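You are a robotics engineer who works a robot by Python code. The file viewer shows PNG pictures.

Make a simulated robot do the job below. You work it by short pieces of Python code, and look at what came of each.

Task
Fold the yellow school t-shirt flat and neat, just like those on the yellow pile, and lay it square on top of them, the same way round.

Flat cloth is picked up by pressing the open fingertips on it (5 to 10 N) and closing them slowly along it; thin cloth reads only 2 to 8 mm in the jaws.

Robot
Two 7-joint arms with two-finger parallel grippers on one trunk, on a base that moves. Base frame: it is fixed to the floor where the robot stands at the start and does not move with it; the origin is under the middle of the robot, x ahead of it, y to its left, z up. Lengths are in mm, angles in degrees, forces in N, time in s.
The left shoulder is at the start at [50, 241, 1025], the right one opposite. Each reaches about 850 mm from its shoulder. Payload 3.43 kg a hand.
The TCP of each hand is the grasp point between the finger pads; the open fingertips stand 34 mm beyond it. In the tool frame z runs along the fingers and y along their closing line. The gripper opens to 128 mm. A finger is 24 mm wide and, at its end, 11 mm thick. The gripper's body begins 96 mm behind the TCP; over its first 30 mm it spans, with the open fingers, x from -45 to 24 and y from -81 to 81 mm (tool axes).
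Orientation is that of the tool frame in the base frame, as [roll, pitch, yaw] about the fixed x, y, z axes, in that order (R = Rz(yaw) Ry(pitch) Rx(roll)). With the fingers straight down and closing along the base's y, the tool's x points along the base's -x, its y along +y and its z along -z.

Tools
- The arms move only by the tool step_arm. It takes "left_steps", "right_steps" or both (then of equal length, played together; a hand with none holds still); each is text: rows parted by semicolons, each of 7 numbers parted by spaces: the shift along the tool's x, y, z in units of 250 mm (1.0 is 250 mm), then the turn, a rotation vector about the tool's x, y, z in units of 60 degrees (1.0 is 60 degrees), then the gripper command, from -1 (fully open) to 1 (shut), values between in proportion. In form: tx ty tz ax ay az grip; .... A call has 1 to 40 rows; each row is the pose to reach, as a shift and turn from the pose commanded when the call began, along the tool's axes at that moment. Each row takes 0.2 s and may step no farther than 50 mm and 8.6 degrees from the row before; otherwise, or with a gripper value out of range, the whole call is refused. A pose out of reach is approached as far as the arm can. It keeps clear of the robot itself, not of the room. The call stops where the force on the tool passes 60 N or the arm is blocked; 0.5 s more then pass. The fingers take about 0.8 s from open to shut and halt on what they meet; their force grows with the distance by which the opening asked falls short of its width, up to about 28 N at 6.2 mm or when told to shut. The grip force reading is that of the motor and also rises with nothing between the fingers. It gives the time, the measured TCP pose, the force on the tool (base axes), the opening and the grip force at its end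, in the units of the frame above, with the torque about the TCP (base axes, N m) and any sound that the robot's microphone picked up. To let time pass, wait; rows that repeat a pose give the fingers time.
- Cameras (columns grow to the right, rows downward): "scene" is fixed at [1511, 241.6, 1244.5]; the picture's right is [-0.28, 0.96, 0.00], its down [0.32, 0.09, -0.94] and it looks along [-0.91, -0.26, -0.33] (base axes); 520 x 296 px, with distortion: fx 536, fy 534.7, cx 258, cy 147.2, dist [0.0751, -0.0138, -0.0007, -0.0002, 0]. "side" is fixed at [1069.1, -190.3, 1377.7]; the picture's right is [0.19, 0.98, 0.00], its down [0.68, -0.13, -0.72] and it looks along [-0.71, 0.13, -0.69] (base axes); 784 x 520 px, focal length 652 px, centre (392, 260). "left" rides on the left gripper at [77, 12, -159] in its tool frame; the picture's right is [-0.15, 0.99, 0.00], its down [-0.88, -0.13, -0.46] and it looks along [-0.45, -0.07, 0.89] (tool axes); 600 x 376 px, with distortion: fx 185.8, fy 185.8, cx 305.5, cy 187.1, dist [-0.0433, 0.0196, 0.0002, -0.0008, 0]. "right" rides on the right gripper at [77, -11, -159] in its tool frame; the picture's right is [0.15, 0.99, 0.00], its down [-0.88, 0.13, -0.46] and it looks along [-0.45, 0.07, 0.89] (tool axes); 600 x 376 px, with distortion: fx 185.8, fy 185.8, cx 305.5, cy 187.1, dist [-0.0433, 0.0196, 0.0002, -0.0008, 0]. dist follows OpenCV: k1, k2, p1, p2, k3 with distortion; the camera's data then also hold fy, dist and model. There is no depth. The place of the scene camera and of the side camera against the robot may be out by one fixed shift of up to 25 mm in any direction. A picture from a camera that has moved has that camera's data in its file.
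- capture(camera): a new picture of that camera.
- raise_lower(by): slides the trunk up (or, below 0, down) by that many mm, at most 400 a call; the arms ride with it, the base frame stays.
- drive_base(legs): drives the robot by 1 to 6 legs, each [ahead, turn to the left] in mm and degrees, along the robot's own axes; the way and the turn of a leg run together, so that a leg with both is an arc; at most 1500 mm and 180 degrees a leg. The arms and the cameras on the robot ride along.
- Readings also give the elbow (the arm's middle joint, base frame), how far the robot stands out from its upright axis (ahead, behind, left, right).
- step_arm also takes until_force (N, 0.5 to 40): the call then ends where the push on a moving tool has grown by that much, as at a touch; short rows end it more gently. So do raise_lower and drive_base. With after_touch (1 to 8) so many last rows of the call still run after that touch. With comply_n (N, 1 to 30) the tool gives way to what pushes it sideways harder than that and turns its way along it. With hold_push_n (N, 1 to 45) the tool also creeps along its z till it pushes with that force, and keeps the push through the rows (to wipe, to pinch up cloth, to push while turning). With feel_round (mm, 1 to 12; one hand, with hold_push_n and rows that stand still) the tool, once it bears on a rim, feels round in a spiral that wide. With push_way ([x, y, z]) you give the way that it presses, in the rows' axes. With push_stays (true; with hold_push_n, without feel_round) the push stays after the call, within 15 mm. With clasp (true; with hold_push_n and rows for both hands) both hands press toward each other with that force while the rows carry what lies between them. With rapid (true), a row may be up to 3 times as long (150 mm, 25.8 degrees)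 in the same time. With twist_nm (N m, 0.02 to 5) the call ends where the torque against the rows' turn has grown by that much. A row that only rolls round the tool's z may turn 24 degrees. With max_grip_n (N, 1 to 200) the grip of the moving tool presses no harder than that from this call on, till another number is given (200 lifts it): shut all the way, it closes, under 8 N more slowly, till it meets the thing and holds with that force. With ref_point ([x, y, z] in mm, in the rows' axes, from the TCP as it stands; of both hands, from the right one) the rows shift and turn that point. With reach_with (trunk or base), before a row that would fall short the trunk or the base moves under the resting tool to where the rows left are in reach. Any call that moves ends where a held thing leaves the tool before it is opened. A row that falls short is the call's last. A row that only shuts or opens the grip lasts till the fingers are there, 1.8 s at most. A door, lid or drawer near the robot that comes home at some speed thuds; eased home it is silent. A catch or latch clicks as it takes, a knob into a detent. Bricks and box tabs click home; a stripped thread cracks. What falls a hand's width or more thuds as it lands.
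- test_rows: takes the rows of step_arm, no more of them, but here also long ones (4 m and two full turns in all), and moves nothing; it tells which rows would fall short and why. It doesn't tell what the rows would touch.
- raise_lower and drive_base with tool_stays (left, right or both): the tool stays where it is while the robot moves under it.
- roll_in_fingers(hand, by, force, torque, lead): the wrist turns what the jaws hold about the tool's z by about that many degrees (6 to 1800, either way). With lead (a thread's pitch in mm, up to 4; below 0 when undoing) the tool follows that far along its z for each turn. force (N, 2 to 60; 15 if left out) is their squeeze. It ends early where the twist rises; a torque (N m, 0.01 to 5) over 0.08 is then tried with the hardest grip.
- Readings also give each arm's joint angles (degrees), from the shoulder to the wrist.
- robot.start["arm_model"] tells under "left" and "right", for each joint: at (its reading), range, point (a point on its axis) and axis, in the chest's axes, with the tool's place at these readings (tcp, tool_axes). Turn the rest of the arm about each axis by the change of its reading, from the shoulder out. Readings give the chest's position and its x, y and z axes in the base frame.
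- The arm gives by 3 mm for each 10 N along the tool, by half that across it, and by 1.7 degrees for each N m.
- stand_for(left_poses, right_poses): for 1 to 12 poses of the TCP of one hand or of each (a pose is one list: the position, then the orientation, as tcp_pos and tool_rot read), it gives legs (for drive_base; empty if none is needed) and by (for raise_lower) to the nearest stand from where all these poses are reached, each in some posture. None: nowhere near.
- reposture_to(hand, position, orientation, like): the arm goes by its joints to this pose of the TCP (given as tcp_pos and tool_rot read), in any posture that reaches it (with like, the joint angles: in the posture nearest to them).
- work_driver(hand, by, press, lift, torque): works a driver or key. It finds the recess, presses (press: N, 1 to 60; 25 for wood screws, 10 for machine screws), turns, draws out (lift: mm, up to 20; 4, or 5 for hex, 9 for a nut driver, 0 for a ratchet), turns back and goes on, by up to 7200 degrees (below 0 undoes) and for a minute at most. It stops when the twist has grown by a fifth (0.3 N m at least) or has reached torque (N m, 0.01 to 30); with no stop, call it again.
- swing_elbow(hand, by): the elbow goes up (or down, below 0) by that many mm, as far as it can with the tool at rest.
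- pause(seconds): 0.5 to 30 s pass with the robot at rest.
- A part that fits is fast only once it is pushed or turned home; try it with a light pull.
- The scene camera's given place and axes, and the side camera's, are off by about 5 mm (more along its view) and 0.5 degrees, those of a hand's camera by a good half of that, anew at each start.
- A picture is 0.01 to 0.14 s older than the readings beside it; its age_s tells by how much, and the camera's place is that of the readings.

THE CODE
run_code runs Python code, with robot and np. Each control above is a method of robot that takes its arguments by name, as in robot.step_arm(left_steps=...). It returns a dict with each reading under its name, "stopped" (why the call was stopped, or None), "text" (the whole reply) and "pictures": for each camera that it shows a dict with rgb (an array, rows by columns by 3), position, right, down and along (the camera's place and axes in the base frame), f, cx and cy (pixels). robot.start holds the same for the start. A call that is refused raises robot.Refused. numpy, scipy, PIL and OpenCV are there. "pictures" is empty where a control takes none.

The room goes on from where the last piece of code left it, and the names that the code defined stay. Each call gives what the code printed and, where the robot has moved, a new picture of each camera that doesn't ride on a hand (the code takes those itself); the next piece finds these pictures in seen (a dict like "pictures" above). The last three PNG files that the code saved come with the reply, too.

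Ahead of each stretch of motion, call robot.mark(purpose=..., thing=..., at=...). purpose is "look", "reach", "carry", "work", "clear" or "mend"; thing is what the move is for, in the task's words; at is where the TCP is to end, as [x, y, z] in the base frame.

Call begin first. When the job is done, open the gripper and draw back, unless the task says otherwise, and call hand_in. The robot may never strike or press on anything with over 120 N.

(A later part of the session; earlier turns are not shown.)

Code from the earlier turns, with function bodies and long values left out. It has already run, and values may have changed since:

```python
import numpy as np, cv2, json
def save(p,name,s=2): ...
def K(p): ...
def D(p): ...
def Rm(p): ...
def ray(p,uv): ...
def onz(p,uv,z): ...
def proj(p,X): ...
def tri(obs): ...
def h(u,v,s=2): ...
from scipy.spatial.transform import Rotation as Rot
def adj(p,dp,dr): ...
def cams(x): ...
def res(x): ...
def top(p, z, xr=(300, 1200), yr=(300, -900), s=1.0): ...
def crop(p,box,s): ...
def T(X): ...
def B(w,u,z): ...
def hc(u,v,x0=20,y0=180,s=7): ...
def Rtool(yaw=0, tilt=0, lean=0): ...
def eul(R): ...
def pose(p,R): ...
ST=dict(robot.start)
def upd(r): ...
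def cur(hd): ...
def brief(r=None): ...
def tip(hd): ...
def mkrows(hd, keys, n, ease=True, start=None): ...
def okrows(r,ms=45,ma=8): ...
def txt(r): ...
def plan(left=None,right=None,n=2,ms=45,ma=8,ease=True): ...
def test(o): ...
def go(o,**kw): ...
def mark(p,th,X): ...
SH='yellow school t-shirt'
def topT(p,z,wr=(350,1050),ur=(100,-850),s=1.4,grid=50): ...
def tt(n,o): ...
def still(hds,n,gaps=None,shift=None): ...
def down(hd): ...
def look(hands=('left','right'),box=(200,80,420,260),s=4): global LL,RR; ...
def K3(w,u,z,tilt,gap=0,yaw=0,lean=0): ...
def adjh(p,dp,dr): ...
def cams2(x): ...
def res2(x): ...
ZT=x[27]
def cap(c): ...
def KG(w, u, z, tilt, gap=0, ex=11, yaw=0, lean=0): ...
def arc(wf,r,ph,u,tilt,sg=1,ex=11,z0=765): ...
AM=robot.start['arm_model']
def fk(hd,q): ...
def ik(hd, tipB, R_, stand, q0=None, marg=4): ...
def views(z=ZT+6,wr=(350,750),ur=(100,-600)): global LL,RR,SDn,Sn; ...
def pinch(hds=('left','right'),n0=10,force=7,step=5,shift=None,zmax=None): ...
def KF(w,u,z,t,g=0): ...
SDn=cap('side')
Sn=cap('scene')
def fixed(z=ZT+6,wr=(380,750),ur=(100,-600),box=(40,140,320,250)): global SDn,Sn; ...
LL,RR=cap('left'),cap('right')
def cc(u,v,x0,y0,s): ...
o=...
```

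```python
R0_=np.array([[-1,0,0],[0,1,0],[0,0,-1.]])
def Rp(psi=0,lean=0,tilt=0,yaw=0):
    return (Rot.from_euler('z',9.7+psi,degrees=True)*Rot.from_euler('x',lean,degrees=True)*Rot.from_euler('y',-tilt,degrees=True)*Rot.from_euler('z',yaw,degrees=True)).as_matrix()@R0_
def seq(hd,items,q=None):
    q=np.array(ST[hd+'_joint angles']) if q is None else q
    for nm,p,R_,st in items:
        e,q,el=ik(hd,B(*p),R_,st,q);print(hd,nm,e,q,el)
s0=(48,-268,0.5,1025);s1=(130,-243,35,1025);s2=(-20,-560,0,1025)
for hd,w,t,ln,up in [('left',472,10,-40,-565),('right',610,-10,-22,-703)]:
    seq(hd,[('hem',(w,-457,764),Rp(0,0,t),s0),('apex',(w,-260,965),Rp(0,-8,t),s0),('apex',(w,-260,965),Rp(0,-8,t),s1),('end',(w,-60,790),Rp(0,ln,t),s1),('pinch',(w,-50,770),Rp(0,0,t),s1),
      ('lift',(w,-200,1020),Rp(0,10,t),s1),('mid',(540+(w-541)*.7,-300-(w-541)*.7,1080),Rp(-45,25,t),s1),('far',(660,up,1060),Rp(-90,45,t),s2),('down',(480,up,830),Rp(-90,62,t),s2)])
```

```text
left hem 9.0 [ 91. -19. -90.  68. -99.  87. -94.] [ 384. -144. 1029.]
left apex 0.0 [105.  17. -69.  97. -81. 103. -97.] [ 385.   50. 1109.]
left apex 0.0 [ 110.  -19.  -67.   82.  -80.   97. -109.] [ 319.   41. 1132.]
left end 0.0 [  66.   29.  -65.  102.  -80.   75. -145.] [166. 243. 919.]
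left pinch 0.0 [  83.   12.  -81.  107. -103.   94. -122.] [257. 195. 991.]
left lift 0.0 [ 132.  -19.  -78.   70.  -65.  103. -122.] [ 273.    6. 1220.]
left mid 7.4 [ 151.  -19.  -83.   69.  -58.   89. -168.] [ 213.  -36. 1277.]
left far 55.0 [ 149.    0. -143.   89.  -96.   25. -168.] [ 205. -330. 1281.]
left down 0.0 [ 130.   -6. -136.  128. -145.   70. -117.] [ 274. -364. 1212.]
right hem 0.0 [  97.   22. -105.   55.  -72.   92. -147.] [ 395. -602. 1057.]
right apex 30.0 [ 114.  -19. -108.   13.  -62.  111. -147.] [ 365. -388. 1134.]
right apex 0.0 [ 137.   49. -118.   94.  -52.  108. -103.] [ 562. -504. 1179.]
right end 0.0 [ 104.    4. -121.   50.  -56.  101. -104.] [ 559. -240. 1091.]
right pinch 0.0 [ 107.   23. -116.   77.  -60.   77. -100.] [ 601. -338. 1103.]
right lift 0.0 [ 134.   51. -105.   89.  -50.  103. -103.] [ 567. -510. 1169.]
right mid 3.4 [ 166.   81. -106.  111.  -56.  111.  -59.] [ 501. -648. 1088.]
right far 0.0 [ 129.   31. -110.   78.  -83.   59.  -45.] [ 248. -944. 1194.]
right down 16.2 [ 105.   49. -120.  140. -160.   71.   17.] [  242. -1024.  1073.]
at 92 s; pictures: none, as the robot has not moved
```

```python
def KP(w,u,z,psi,lean,tilt,g=0): return (B(w,u,z),Rp(psi,lean,tilt),g)
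o=plan(right=[KG(520,-410,806,22,3),KG(503,-385,780,17,3),KG(503,-410,770,15,3),KG(503,-450,770,15,3),KG(503,-490,769,15,3),KG(535,-485,803,8,15),KP(609,-459,800,0,0,-12,36)],
       left=[KP(472,-122-i*22,817+min(i,2)*3,0,0,28-i*3,3+i*4.7) for i in range(1,8)],ms=26,ma=4.5)
test(o)
mark('mend',SH,B(616,-459,833));go(o)
fixed()
```

```text
25 rows: every row is in reach
t 97.1 stopped None base [  48.3 -267.8    0. ] 10.2 chest z 1025.1
left tip [ 472.3 -276.3  822.3] z [ 0.12  0.   -0.99] F [-2.5, -0.8, -0.6] gap 35.9 gf 0.1 elb [ 378.     9.4 1155. ] q [115.9, 9.5, -106.3, 98.2, -72.6, 75.3, -96.8]
right tip [ 608.9 -458.9  799.7] z [-0.21 -0.   -0.98] F [-0.4, -0.9, 0.2] gap 36.3 gf 0.0 elb [ 396.4 -589.2 1087. ] q [103.4, 19.2, -112.6, 51.7, -62.8, 94.9, -150.6]
at 97 s; pictures: scene, side, sd.png, c.png
```

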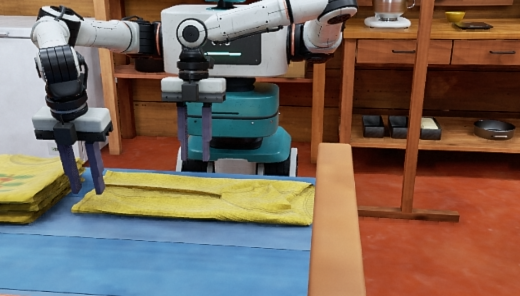

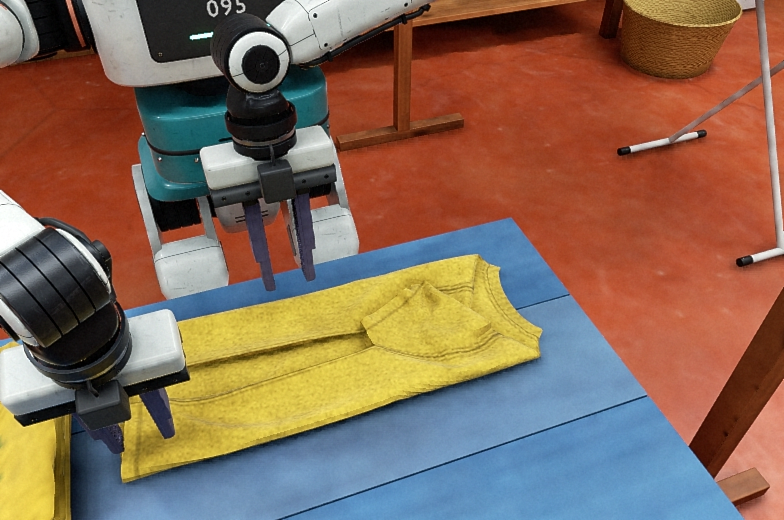

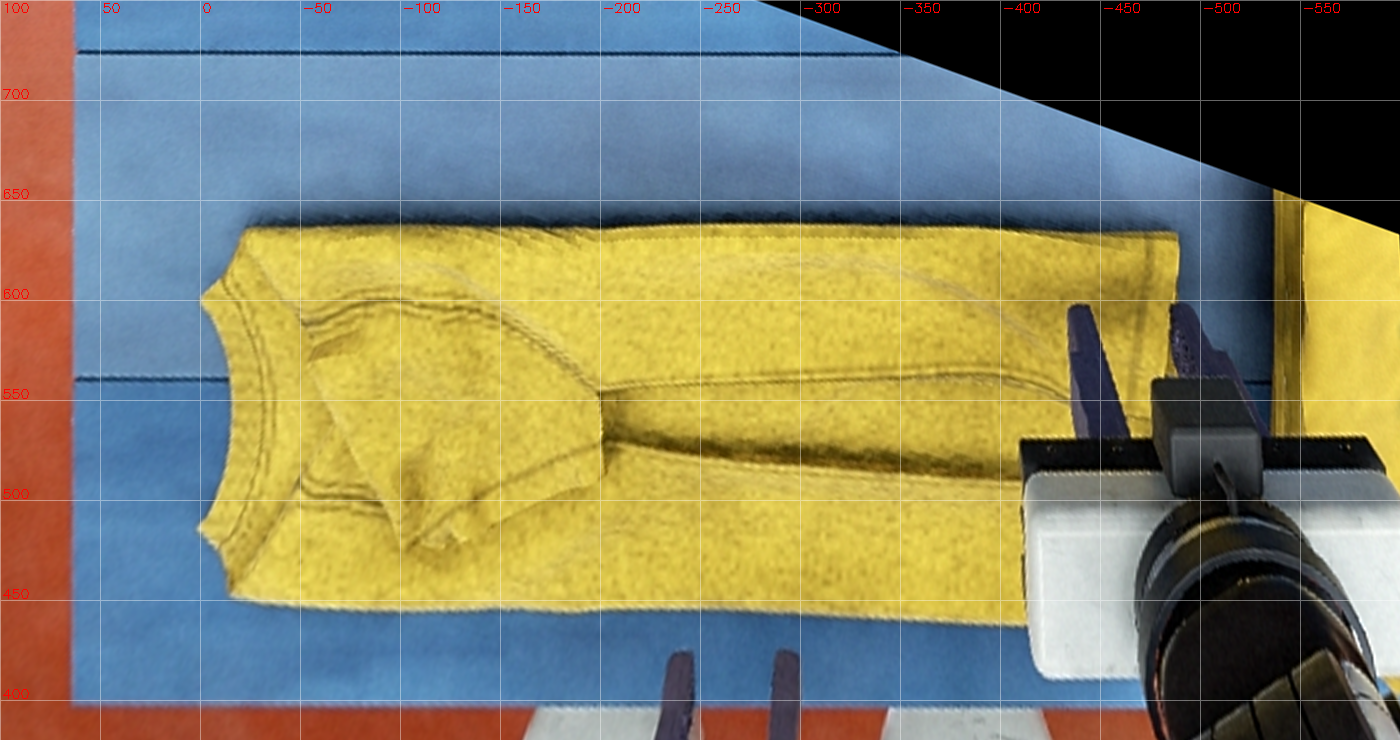

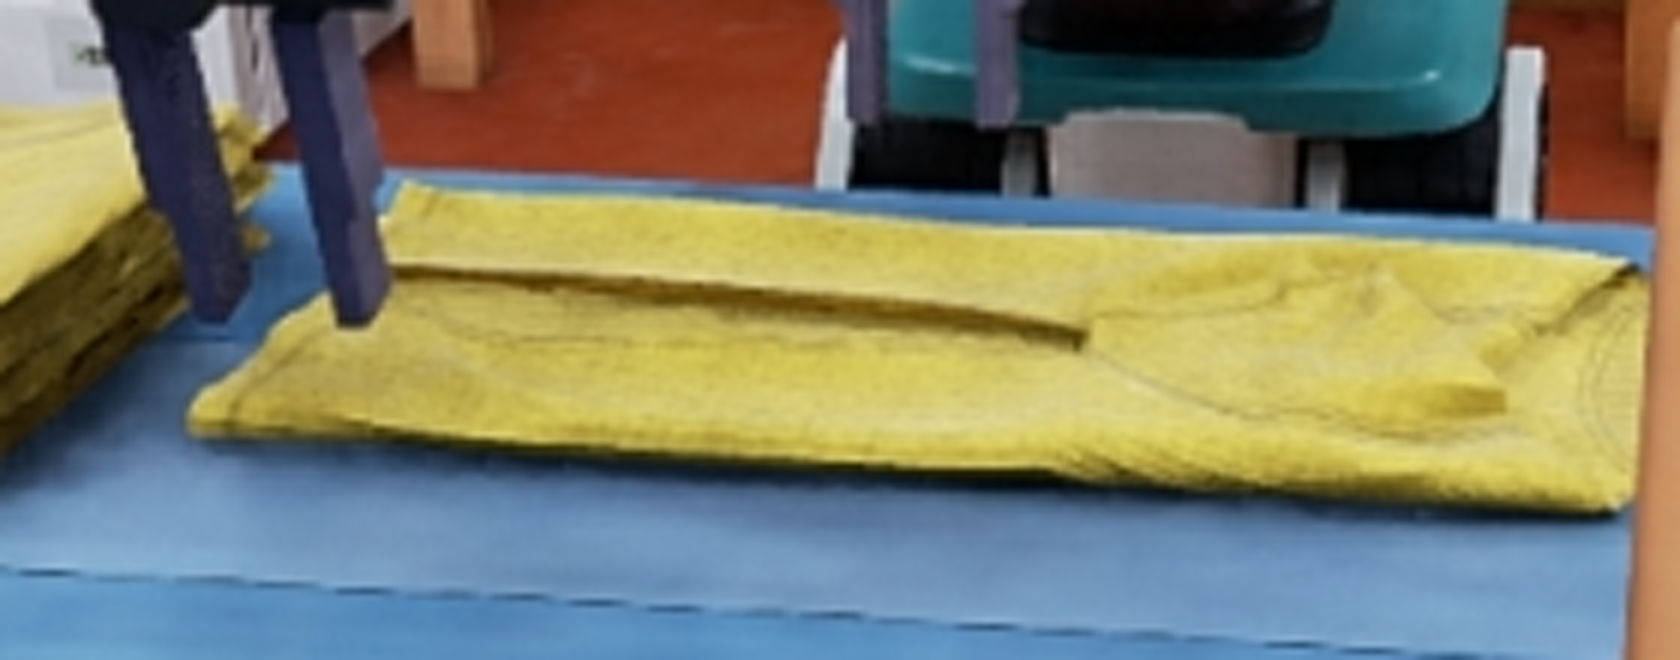

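```python
LL,RR=cap('left'),cap('right')
save(np.vstack([topT(LL,ZT+6,(400,680),(-250,-600),3,25),topT(RR,ZT+6,(400,680),(-250,-600),3,25)]),'t.png',1)
o=plan(left=[KP(474,-400,812,0,0,7,36),KP(474,-456,780,0,0,7,36)],right=[KP(607,-457,792,0,0,-12,36),KP(606,-456,781,0,0,-12,36)],ms=26,ma=4.5)
test(o)
```

```text
12 rows: left hand would fall short: row 9, 10, 11, 12 (row 9: the arm would meet the robot's body; short by 13.0 mm and 0.0 degrees; no clear posture reaches the last pose from here; it does with the tool turned by [-15.0, -2.0, -2.0] degrees about the base axes; with reach_with the robot looks for a place from which the rows are in reach)
at 97 s; pictures: scene, side, t.png
```

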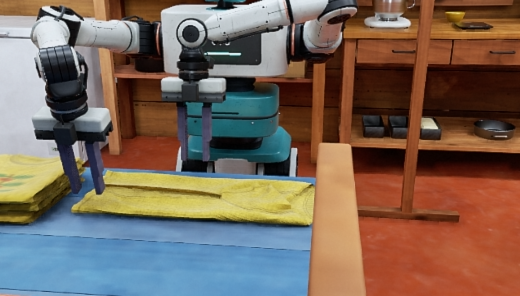

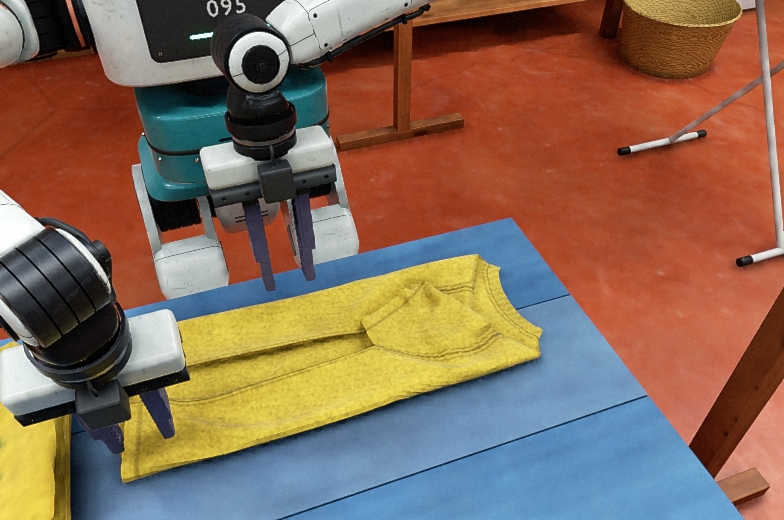

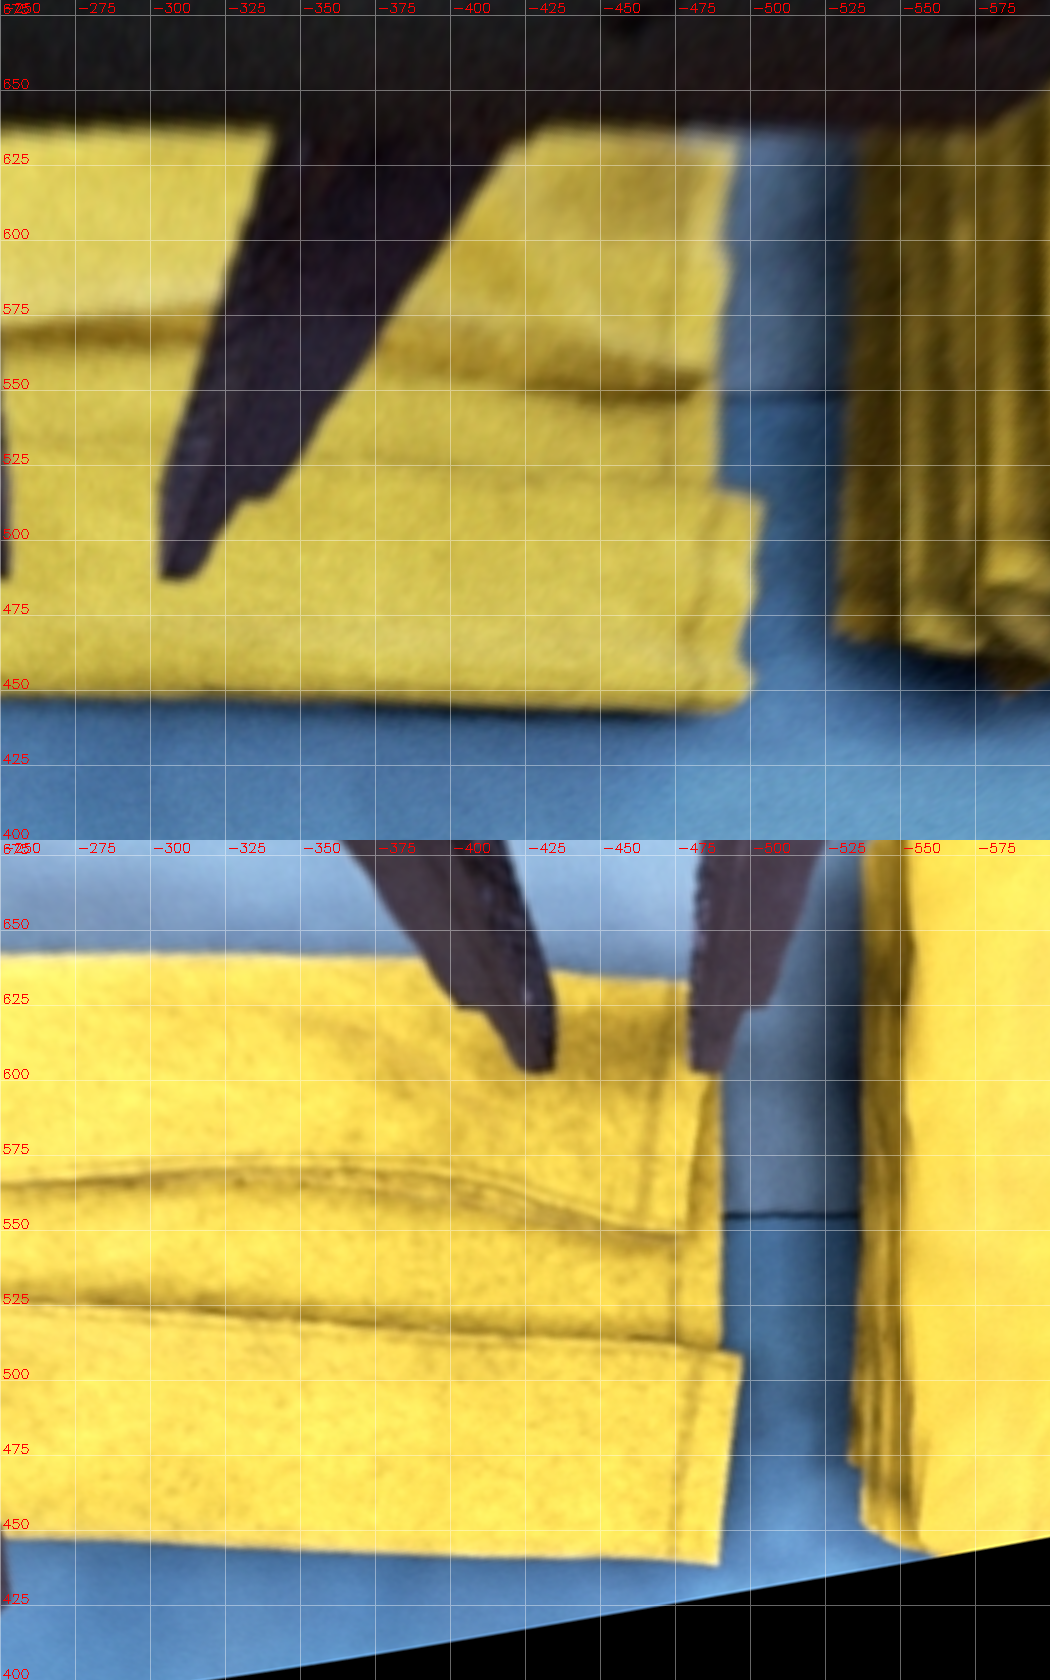

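```python
def t2(tl,tr,wl=474,wr=606,ul=-456,yr=0,yl=0):
    o=plan(left=[(B(wl,-400,812),Rp(0,0,tl,yl*.8),36),(B(wl,ul,772),Rp(0,0,tl,yl),36)],right=[(B(wr,-457,792),Rp(0,0,tr,yr*.8),36),(B(wr,-456,772),Rp(0,0,tr,yr),36)],ms=26,ma=7.5)
    print(tl,tr,wl,wr,ul,yr,yl,end=' ');test(o)
t2(0,-12);t2(14,-12);t2(7,-20);t2(0,-20);t2(14,-20);t2(7,-12,ul=-430);t2(-5,-22)
```

```text
0 -12 474 606 -456 0 0 12 rows: left hand would fall short: row 8, 9, 10, 11, 12 (row 8: the arm would meet the robot's body; short by 8.0 mm and 0.0 degrees; no clear posture reaches the last pose from here; it does with the tool turned by [-15.0, -3.0, 0.0] degrees about the base axes; with reach_with the robot looks for a place from which the rows are in reach)
14 -12 474 606 -456 0 0 12 rows: left hand would fall short: row 9, 10, 11, 12 (row 9: the arm would meet the robot's body; short by 6.0 mm and 0.0 degrees; no clear posture reaches the last pose from here; it does with the tool turned by [-14.0, -2.0, -4.0] degrees about the base axes; with reach_with the robot looks for a place from which the rows are in reach)
7 -20 474 606 -456 0 0 12 rows: left hand would fall short: row 9, 10, 11, 12 (row 9: the arm would meet the robot's body; short by 14.0 mm and 0.0 degrees; no clear posture reaches the last pose from here; it does with the tool turned by [-15.0, -2.0, -2.0] degrees about the base axes; with reach_with the robot looks for a place from which the rows are in reach)
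0 -20 474 606 -456 0 0 12 rows: left hand would fall short: row 8, 9, 10, 11, 12 (row 8: the arm would meet the robot's body; short by 8.0 mm and 0.0 degrees; no clear posture reaches the last pose from here; it does with the tool turned by [-15.0, -3.0, 0.0] degrees about the base axes; with reach_with the robot looks for a place from which the rows are in reach)
14 -20 474 606 -456 0 0 12 rows: left hand would fall short: row 9, 10, 11, 12 (row 9: the arm would meet the robot's body; short by 6.0 mm and 0.0 degrees; no clear posture reaches the last pose from here; it does with the tool turned by [-14.0, -2.0, -4.0] degrees about the base axes; with reach_with the robot looks for a place from which the rows are in reach)
7 -12 474 606 -430 0 0 12 rows: every row is in reach
-5 -22 474 606 -456 0 0 12 rows: left hand would fall short: row 7, 8, 9, 10, 11, 12 (row 7: the arm would meet the robot's body; short by 9.0 mm and 0.0 degrees; no clear posture reaches the last pose from here; it does with the tool turned by [-15.0, -3.0, 1.0] degrees about the base axes; with reach_with the robot looks for a place from which the rows are in reach)
at 97 s; pictures: scene, side
```

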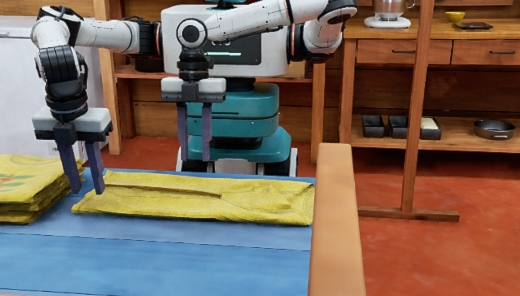

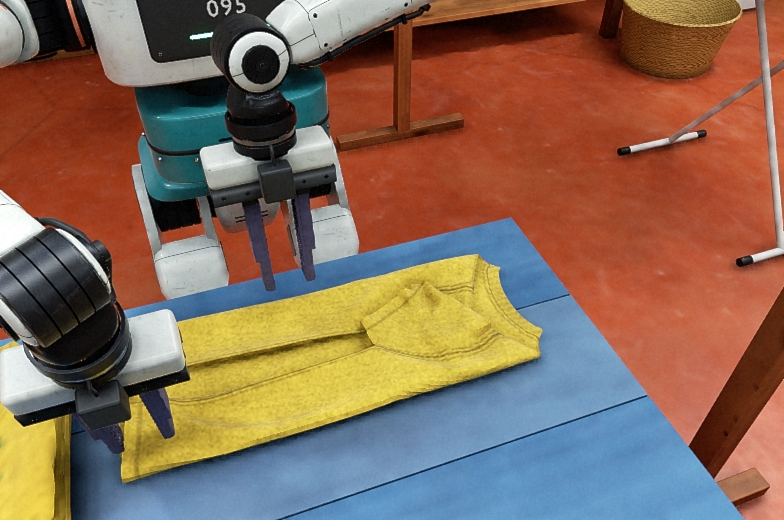

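```python
print(ik('left',B(474,-443,772),Rp(0,0,7),s0))
import copy
AM['left']['range'][1][0]=-19.;AM['right']['range'][1][0]=-19.
path=[(-456,764,0,0),(-420,850,0,0),(-350,905,0,0),(-260,925,-5,0),(-170,900,-15,-8),(-110,850,-28,-15),(-75,790,-40,-22)]
for sw,su,cz in [(110,-275,1025),(150,-275,1025)]:
  print(sw,su,cz)
  for u,z,ll,lr in path:
    ok=[]
    for hdg in range(-15,50,5):
        st=(sw,su,hdg,cz)
        e1=ik('left',B(474,u,z),Rp(0,ll,7),st)[0];e2=ik('right',B(606,u,z),Rp(0,lr,-12),st)[0]
        ok.append('%3d'%hdg if max(e1,e2)<1 else ('  L' if e2<1 else ('  R' if e1<1 else '  x')))
    print(u,''.join(ok))
```

```text
(np.float64(2.4), array([ 93., -19., -90.,  64., -94.,  89., -97.]), array([ 383., -144., 1038.]))
110 -275 1025
-456 -15-10 -5  L  L  L  L  L  L  L  L  L  L
-420 -15-10 -5  0  L  L  L  L  L  L  L  L  L
-350   R-10 -5  0  5 10 15  L  L  L  L  L  x
-260   R  R  R  0  5 10 15 20 25 30 35  L  L
-170   R  R  R  R  R  R 15 20 25 30 35 40 45
-110   x  R  R  R  R  R  R  R 25 30 35 40 45
-75   R  R  R  R  R  R  R  R  R  R 35 40 45
150 -275 1025
-456 -15-10 -5  L  L  L  L  L  L  L  L  L  L
-420 -15-10 -5  0  L  L  L  L  L  L  L  L  L
-350 -15-10 -5  0  5 10 15  L  L  L  L  L  x
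-260   R  R -5  0  5 10 15 20 25 30 35 40  L
-170   x  R  R  R  R 10 15 20 25 30 35 40 45
-110   x  x  x  R  R  R  R 20 25 30 35 40 45
-75   x  R  R  R  R  R  R  R  R 30 35 40 45
at 97 s; pictures: none, as the robot has not moved
```

```python
mark('reach',SH,B(470,-456,800))
r=robot.drive_base(legs=[[97,-6.5]],tool_stays='both');brief(r)
o=plan(left=[KP(474,-400,812,0,0,7,36),KP(474,-457,780,0,0,7,36)],right=[KP(607,-457,792,0,0,-12,36),KP(606,-456,781,0,0,-12,36)],ms=26,ma=4.5)
test(o)
```

```text
t 99.9 stopped None base [ 150.7 -276.8    0. ] 3.6 chest z 1026.0
left tip [ 472.2 -276.6  822.2] z [ 0.12  0.   -0.99] F [0.2, -1.5, -0.6] gap 35.9 gf 0.1 elb [ 484.5    3.4 1188. ] q [123.2, 16.1, -106.0, 122.1, -71.8, 71.3, -75.0]
right tip [ 609.6 -459.1  799.9] z [-0.21  0.   -0.98] F [0.1, -0.4, 0.1] gap 36.3 gf 0.0 elb [ 439.5 -651.4 1110. ] q [108.2, 23.5, -111.9, 78.4, -62.1, 88.6, -136.7]
12 rows: every row is in reach
at 100 s; pictures: scene, side
```

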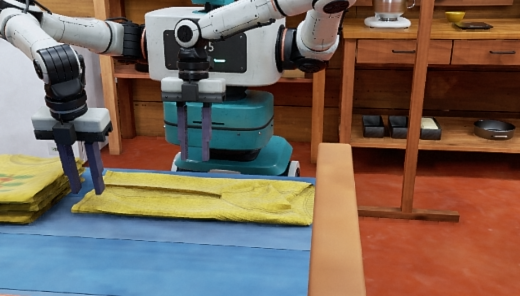

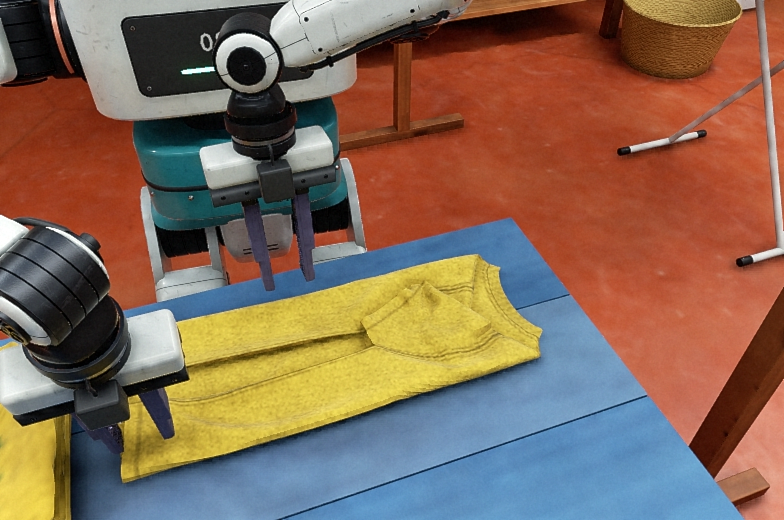

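```python
o=plan(left=[KP(474,-400,810,0,0,7,38),KP(474,-457,776,0,0,7,38)],right=[KP(607,-457,790,0,0,-12,38),KP(606,-455,777,0,0,-12,38)],ms=26,ma=4.5)
mark('reach',SH,B(470,-457,810));go(o)
mark('work',SH,B(470,-457,799))
pinch(zmax=(768.5,769.5))
look(box=(150,40,450,280),s=3);fixed()
```

```text
t 102.7 stopped None base [ 150.8 -276.8    0. ] 3.6 chest z 1026.2
left tip [ 473.5 -457.2  775.8] z [ 0.12  0.   -0.99] F [-2.2, -1.9, 1.5] gap 35.9 gf 0.0 elb [ 483.  -171.8 1127. ] q [111.3, -16.6, -104.2, 85.8, -74.1, 74.0, -76.1]
right tip [ 605.7 -455.   776.3] z [-0.21  0.   -0.98] F [-0.1, 0.4, 0.8] gap 36.3 gf 0.1 elb [ 442.5 -651.9 1100. ] q [106.1, 23.5, -112.5, 79.8, -63.6, 85.9, -135.5]
t 104.9 stopped None base [ 150.8 -276.8    0. ] 3.6 chest z 1026.2
left tip [ 475.6 -457.1  765.7] z [ 0.12 -0.   -0.99] F [-0.9, -2.6, 6.7] gap 35.9 gf 0.4 elb [ 484.9 -172.2 1122. ] q [110.2, -16.7, -105.3, 85.7, -75.0, 72.9, -76.0]
right tip [ 604.4 -454.9  766.7] z [-0.2   0.   -0.98] F [0.8, -0.4, 6.8] gap 36.3 gf 0.0 elb [ 443.3 -653.  1095. ] q [105.2, 23.7, -112.8, 80.6, -64.6, 84.7, -135.0]
t 109.0 stopped None base [ 150.8 -276.8    0. ] 3.6 chest z 1026.2
left tip [ 476.  -457.1  765.5] z [ 0.13 -0.01 -0.99] F [-1.9, -2.8, 6.3] gap 3.3 gf 28.2 elb [ 484.9 -172.2 1122. ] q [110.2, -16.6, -105.4, 86.0, -75.4, 72.6, -75.2]
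right tip [ 604.1 -454.1  766.5] z [-0.2   0.   -0.98] F [0.8, 1.6, 7.6] gap 4.1 gf 28.1 elb [ 443.1 -654.  1094. ] q [105.0, 23.9, -112.5, 80.7, -64.8, 84.7, -135.3]
at 109 s; pictures: scene, side, h.png, sd.png, c.png
```

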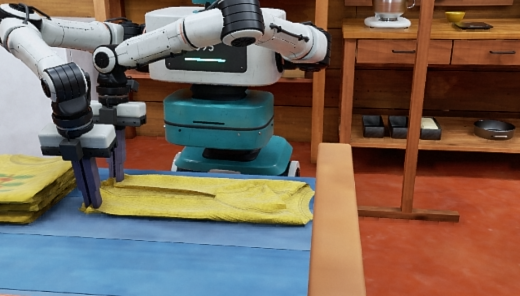

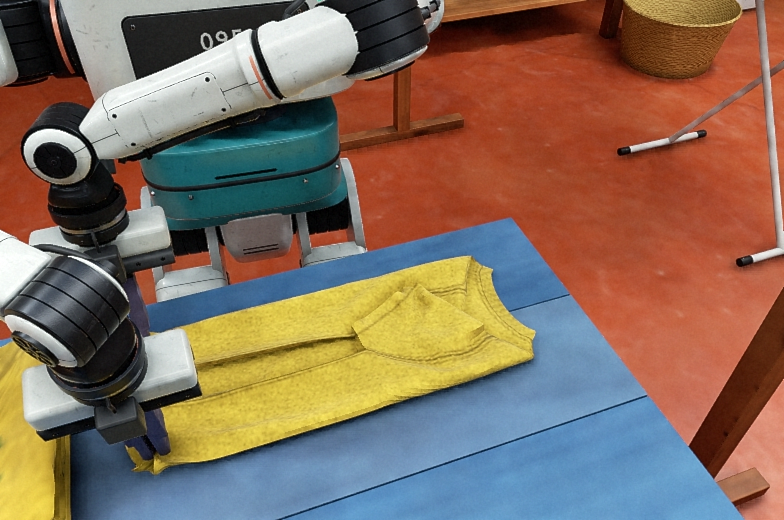

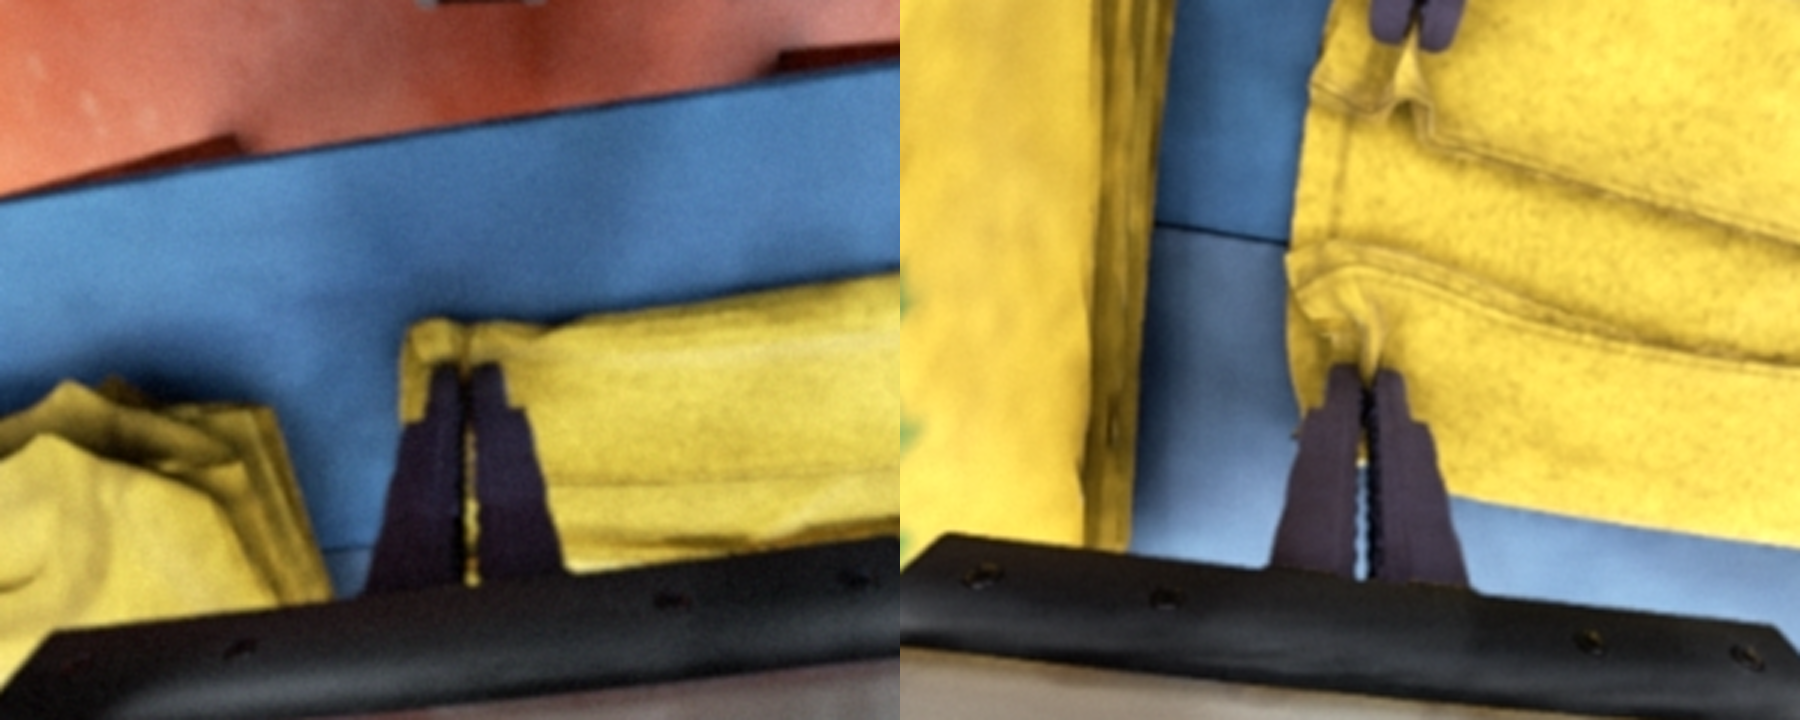

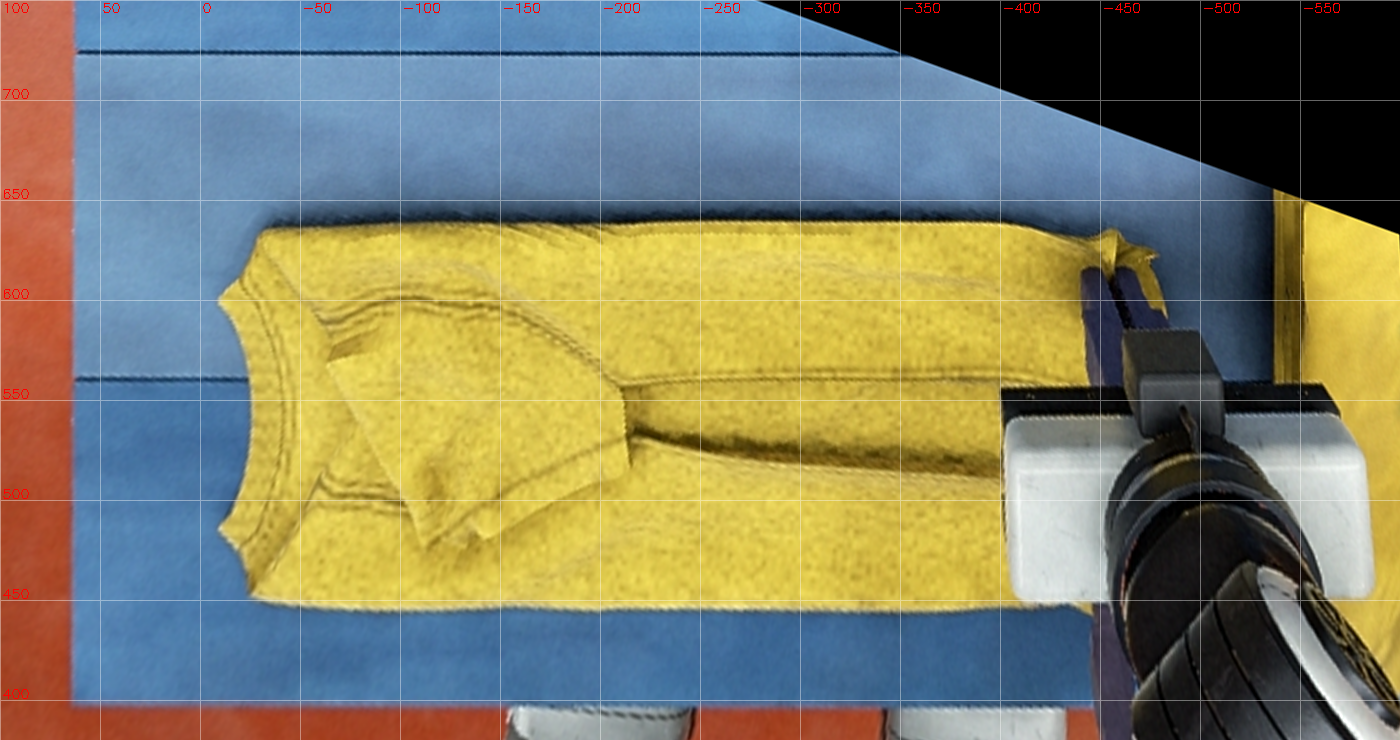

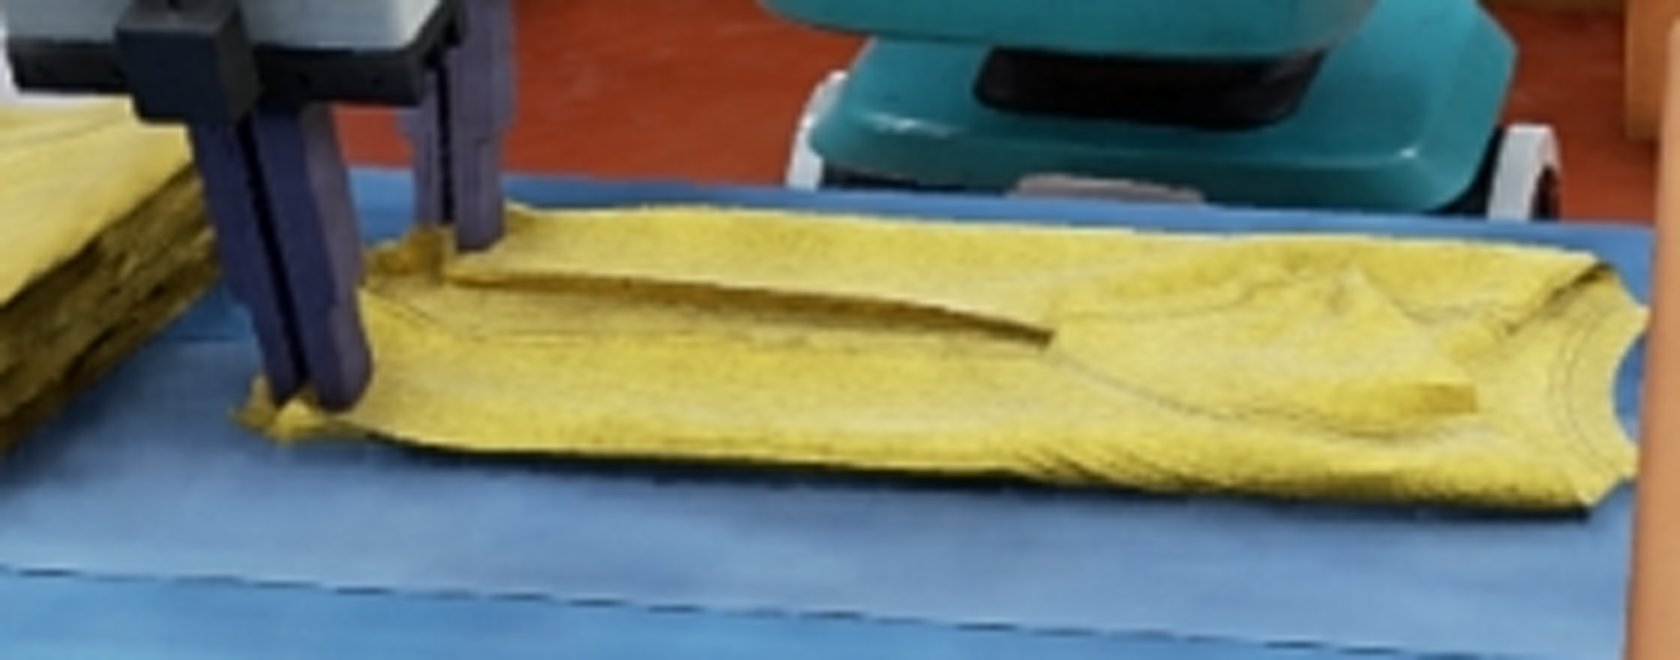

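```python
o=plan(left=[KP(476,-455,795,0,0,7),KP(476,-440,845,0,0,7)],right=[KP(606,-453,796,0,0,-12),KP(606,-440,846,0,0,-12)],ms=20,ma=4.5)
test(o)
mark('work',SH,B(472,-440,879));go(o)
look(box=(150,40,450,280),s=3);Sn=cap('scene');SDn=cap('side');save(crop(Sn,(40,130,220,240),8),'c.png',1);save(crop(SDn,(80,300,330,500),5),'sd.png',1)
```

```text
6 rows: every row is in reach
t 110.7 stopped None base [ 150.8 -276.8    0. ] 3.6 chest z 1026.2
left tip [ 476.9 -440.7  843. ] z [ 0.12  0.   -0.99] F [0.3, -3.0, -0.7] gap 3.3 gf 27.8 elb [ 481.1 -147.2 1158. ] q [116.6, -11.8, -97.5, 87.1, -69.6, 80.9, -78.6]
right tip [ 606.4 -440.6  842.9] z [-0.21 -0.01 -0.98] F [0.8, -0.8, -1.8] gap 3.7 gf 27.9 elb [ 440.7 -638.4 1125. ] q [110.6, 21.0, -107.9, 76.3, -60.3, 94.2, -134.7]
at 111 s; pictures: scene, side, h.png, c.png, sd.png
```

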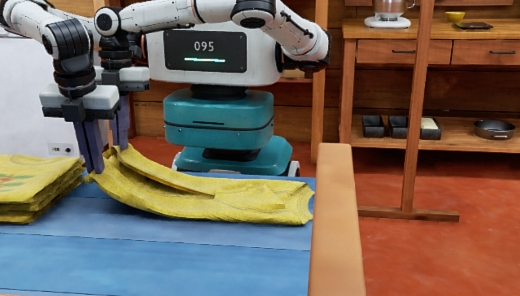

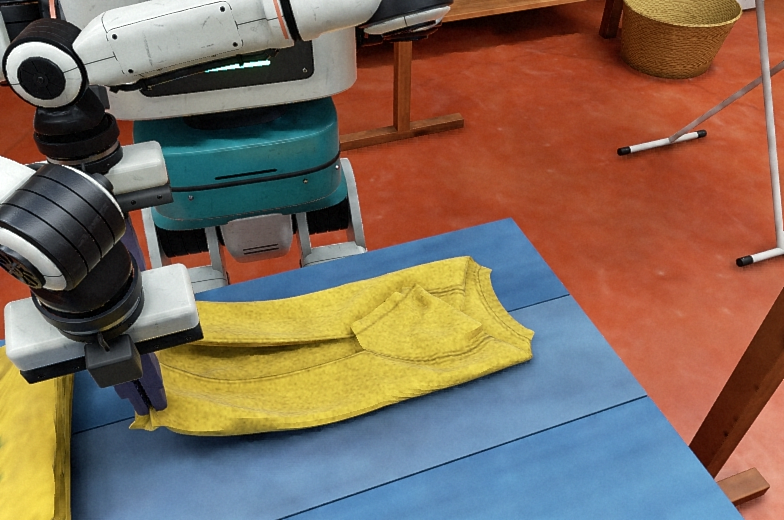

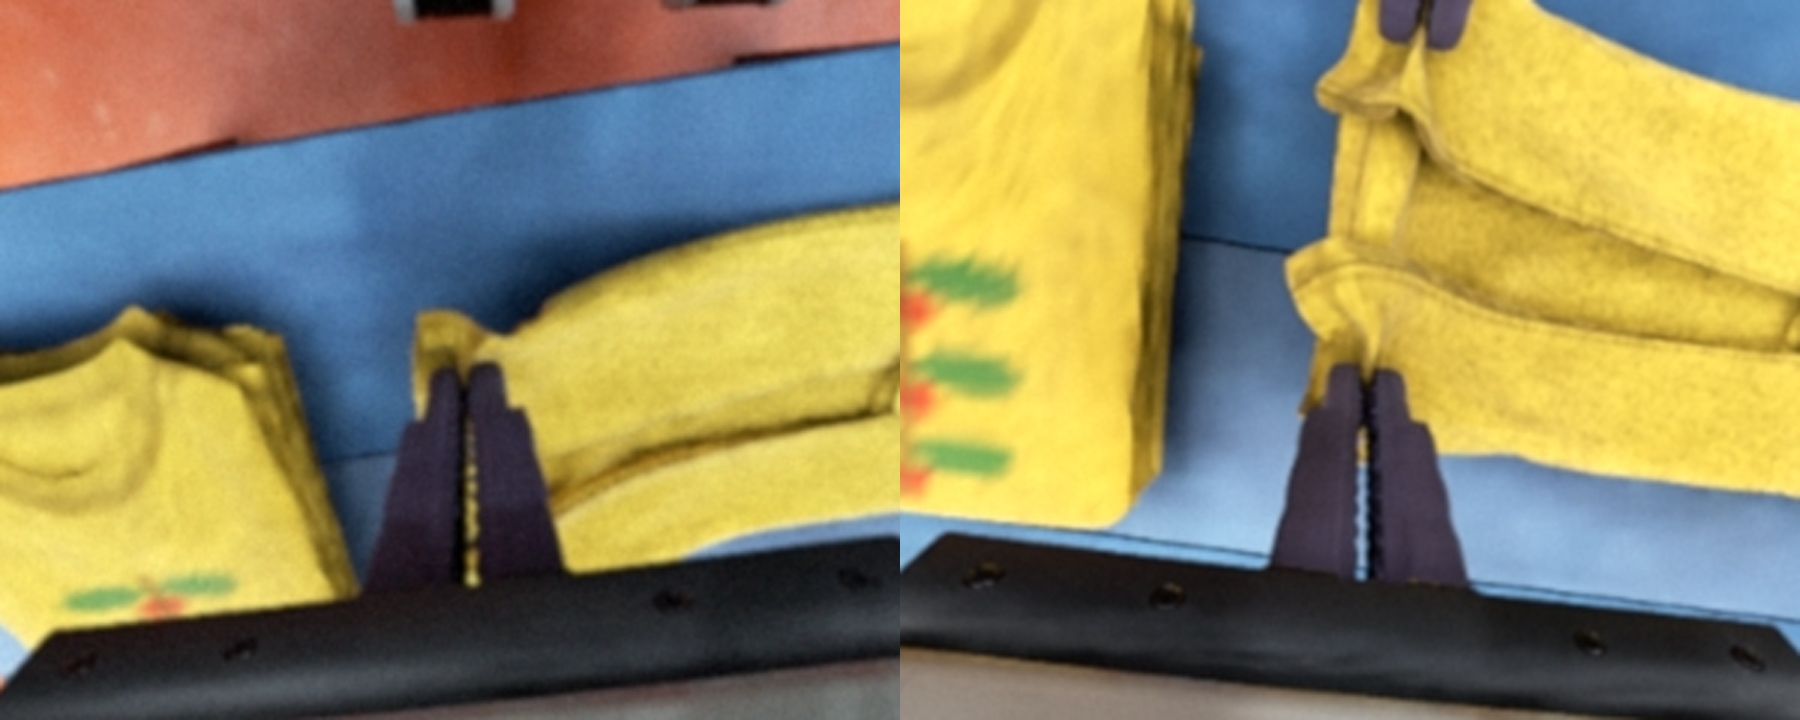

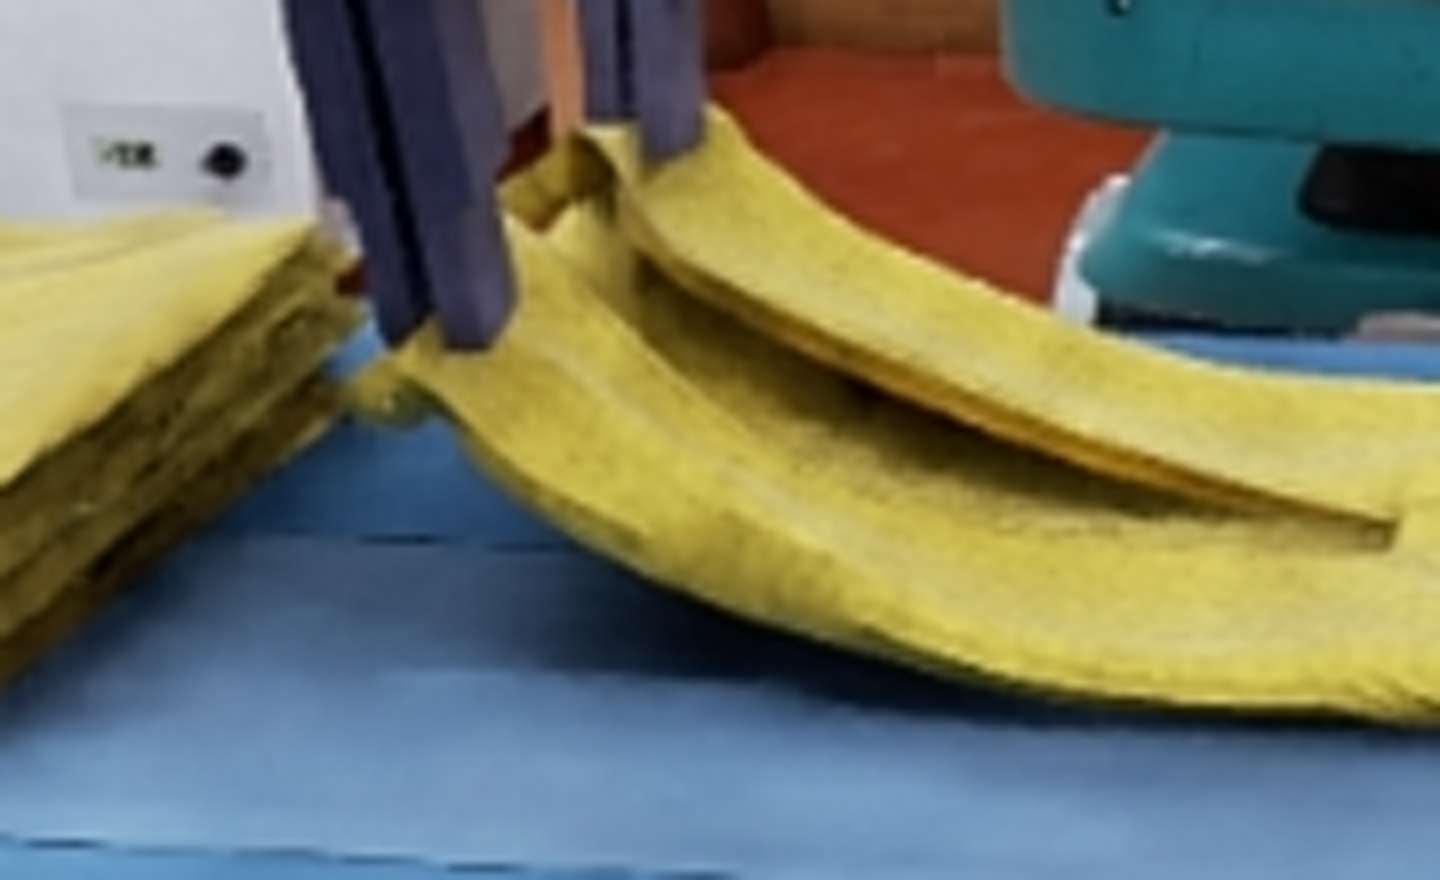

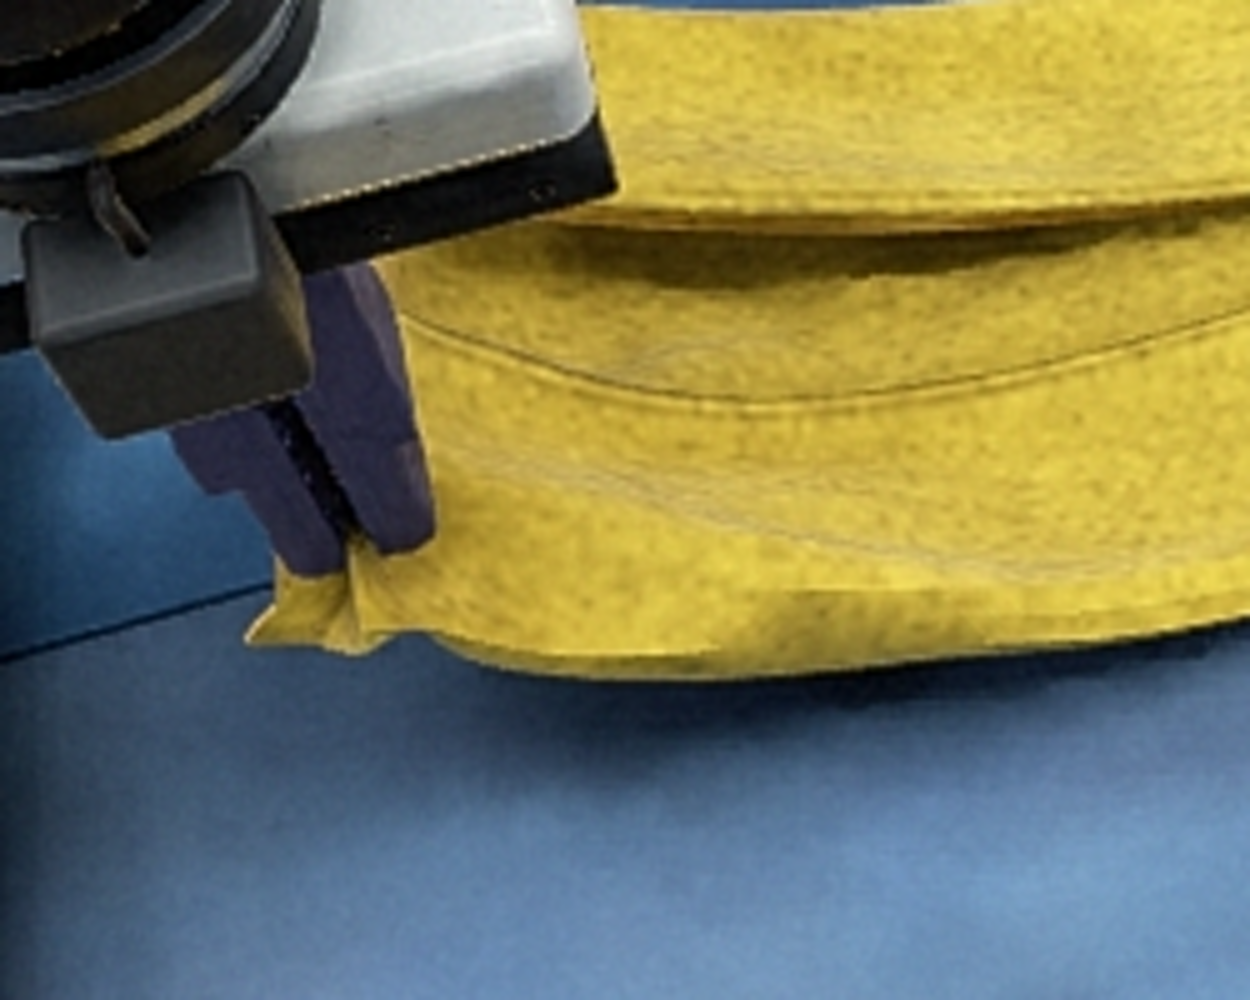

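```python
ks=[(-405,886,0),(-345,916,-2),(-262,930,-5)]
o=plan(left=[KP(477,u,z,0,l,7) for u,z,l in ks],right=[KP(607,u,z,0,l*.3,-12) for u,z,l in ks],ms=25,ma=4.5)
test(o)
ks=[(-405,886,0),(-345,916,-2),(-280,928,-5)]
o2=plan(left=[KP(477,u,z,0,l,7) for u,z,l in ks],right=[KP(607,u,z,0,l*.3,-12) for u,z,l in ks],ms=25,ma=4.5)
test(o2)
```

```text
12 rows: every row is in reach
12 rows: every row is in reach
at 111 s; pictures: scene, side
```

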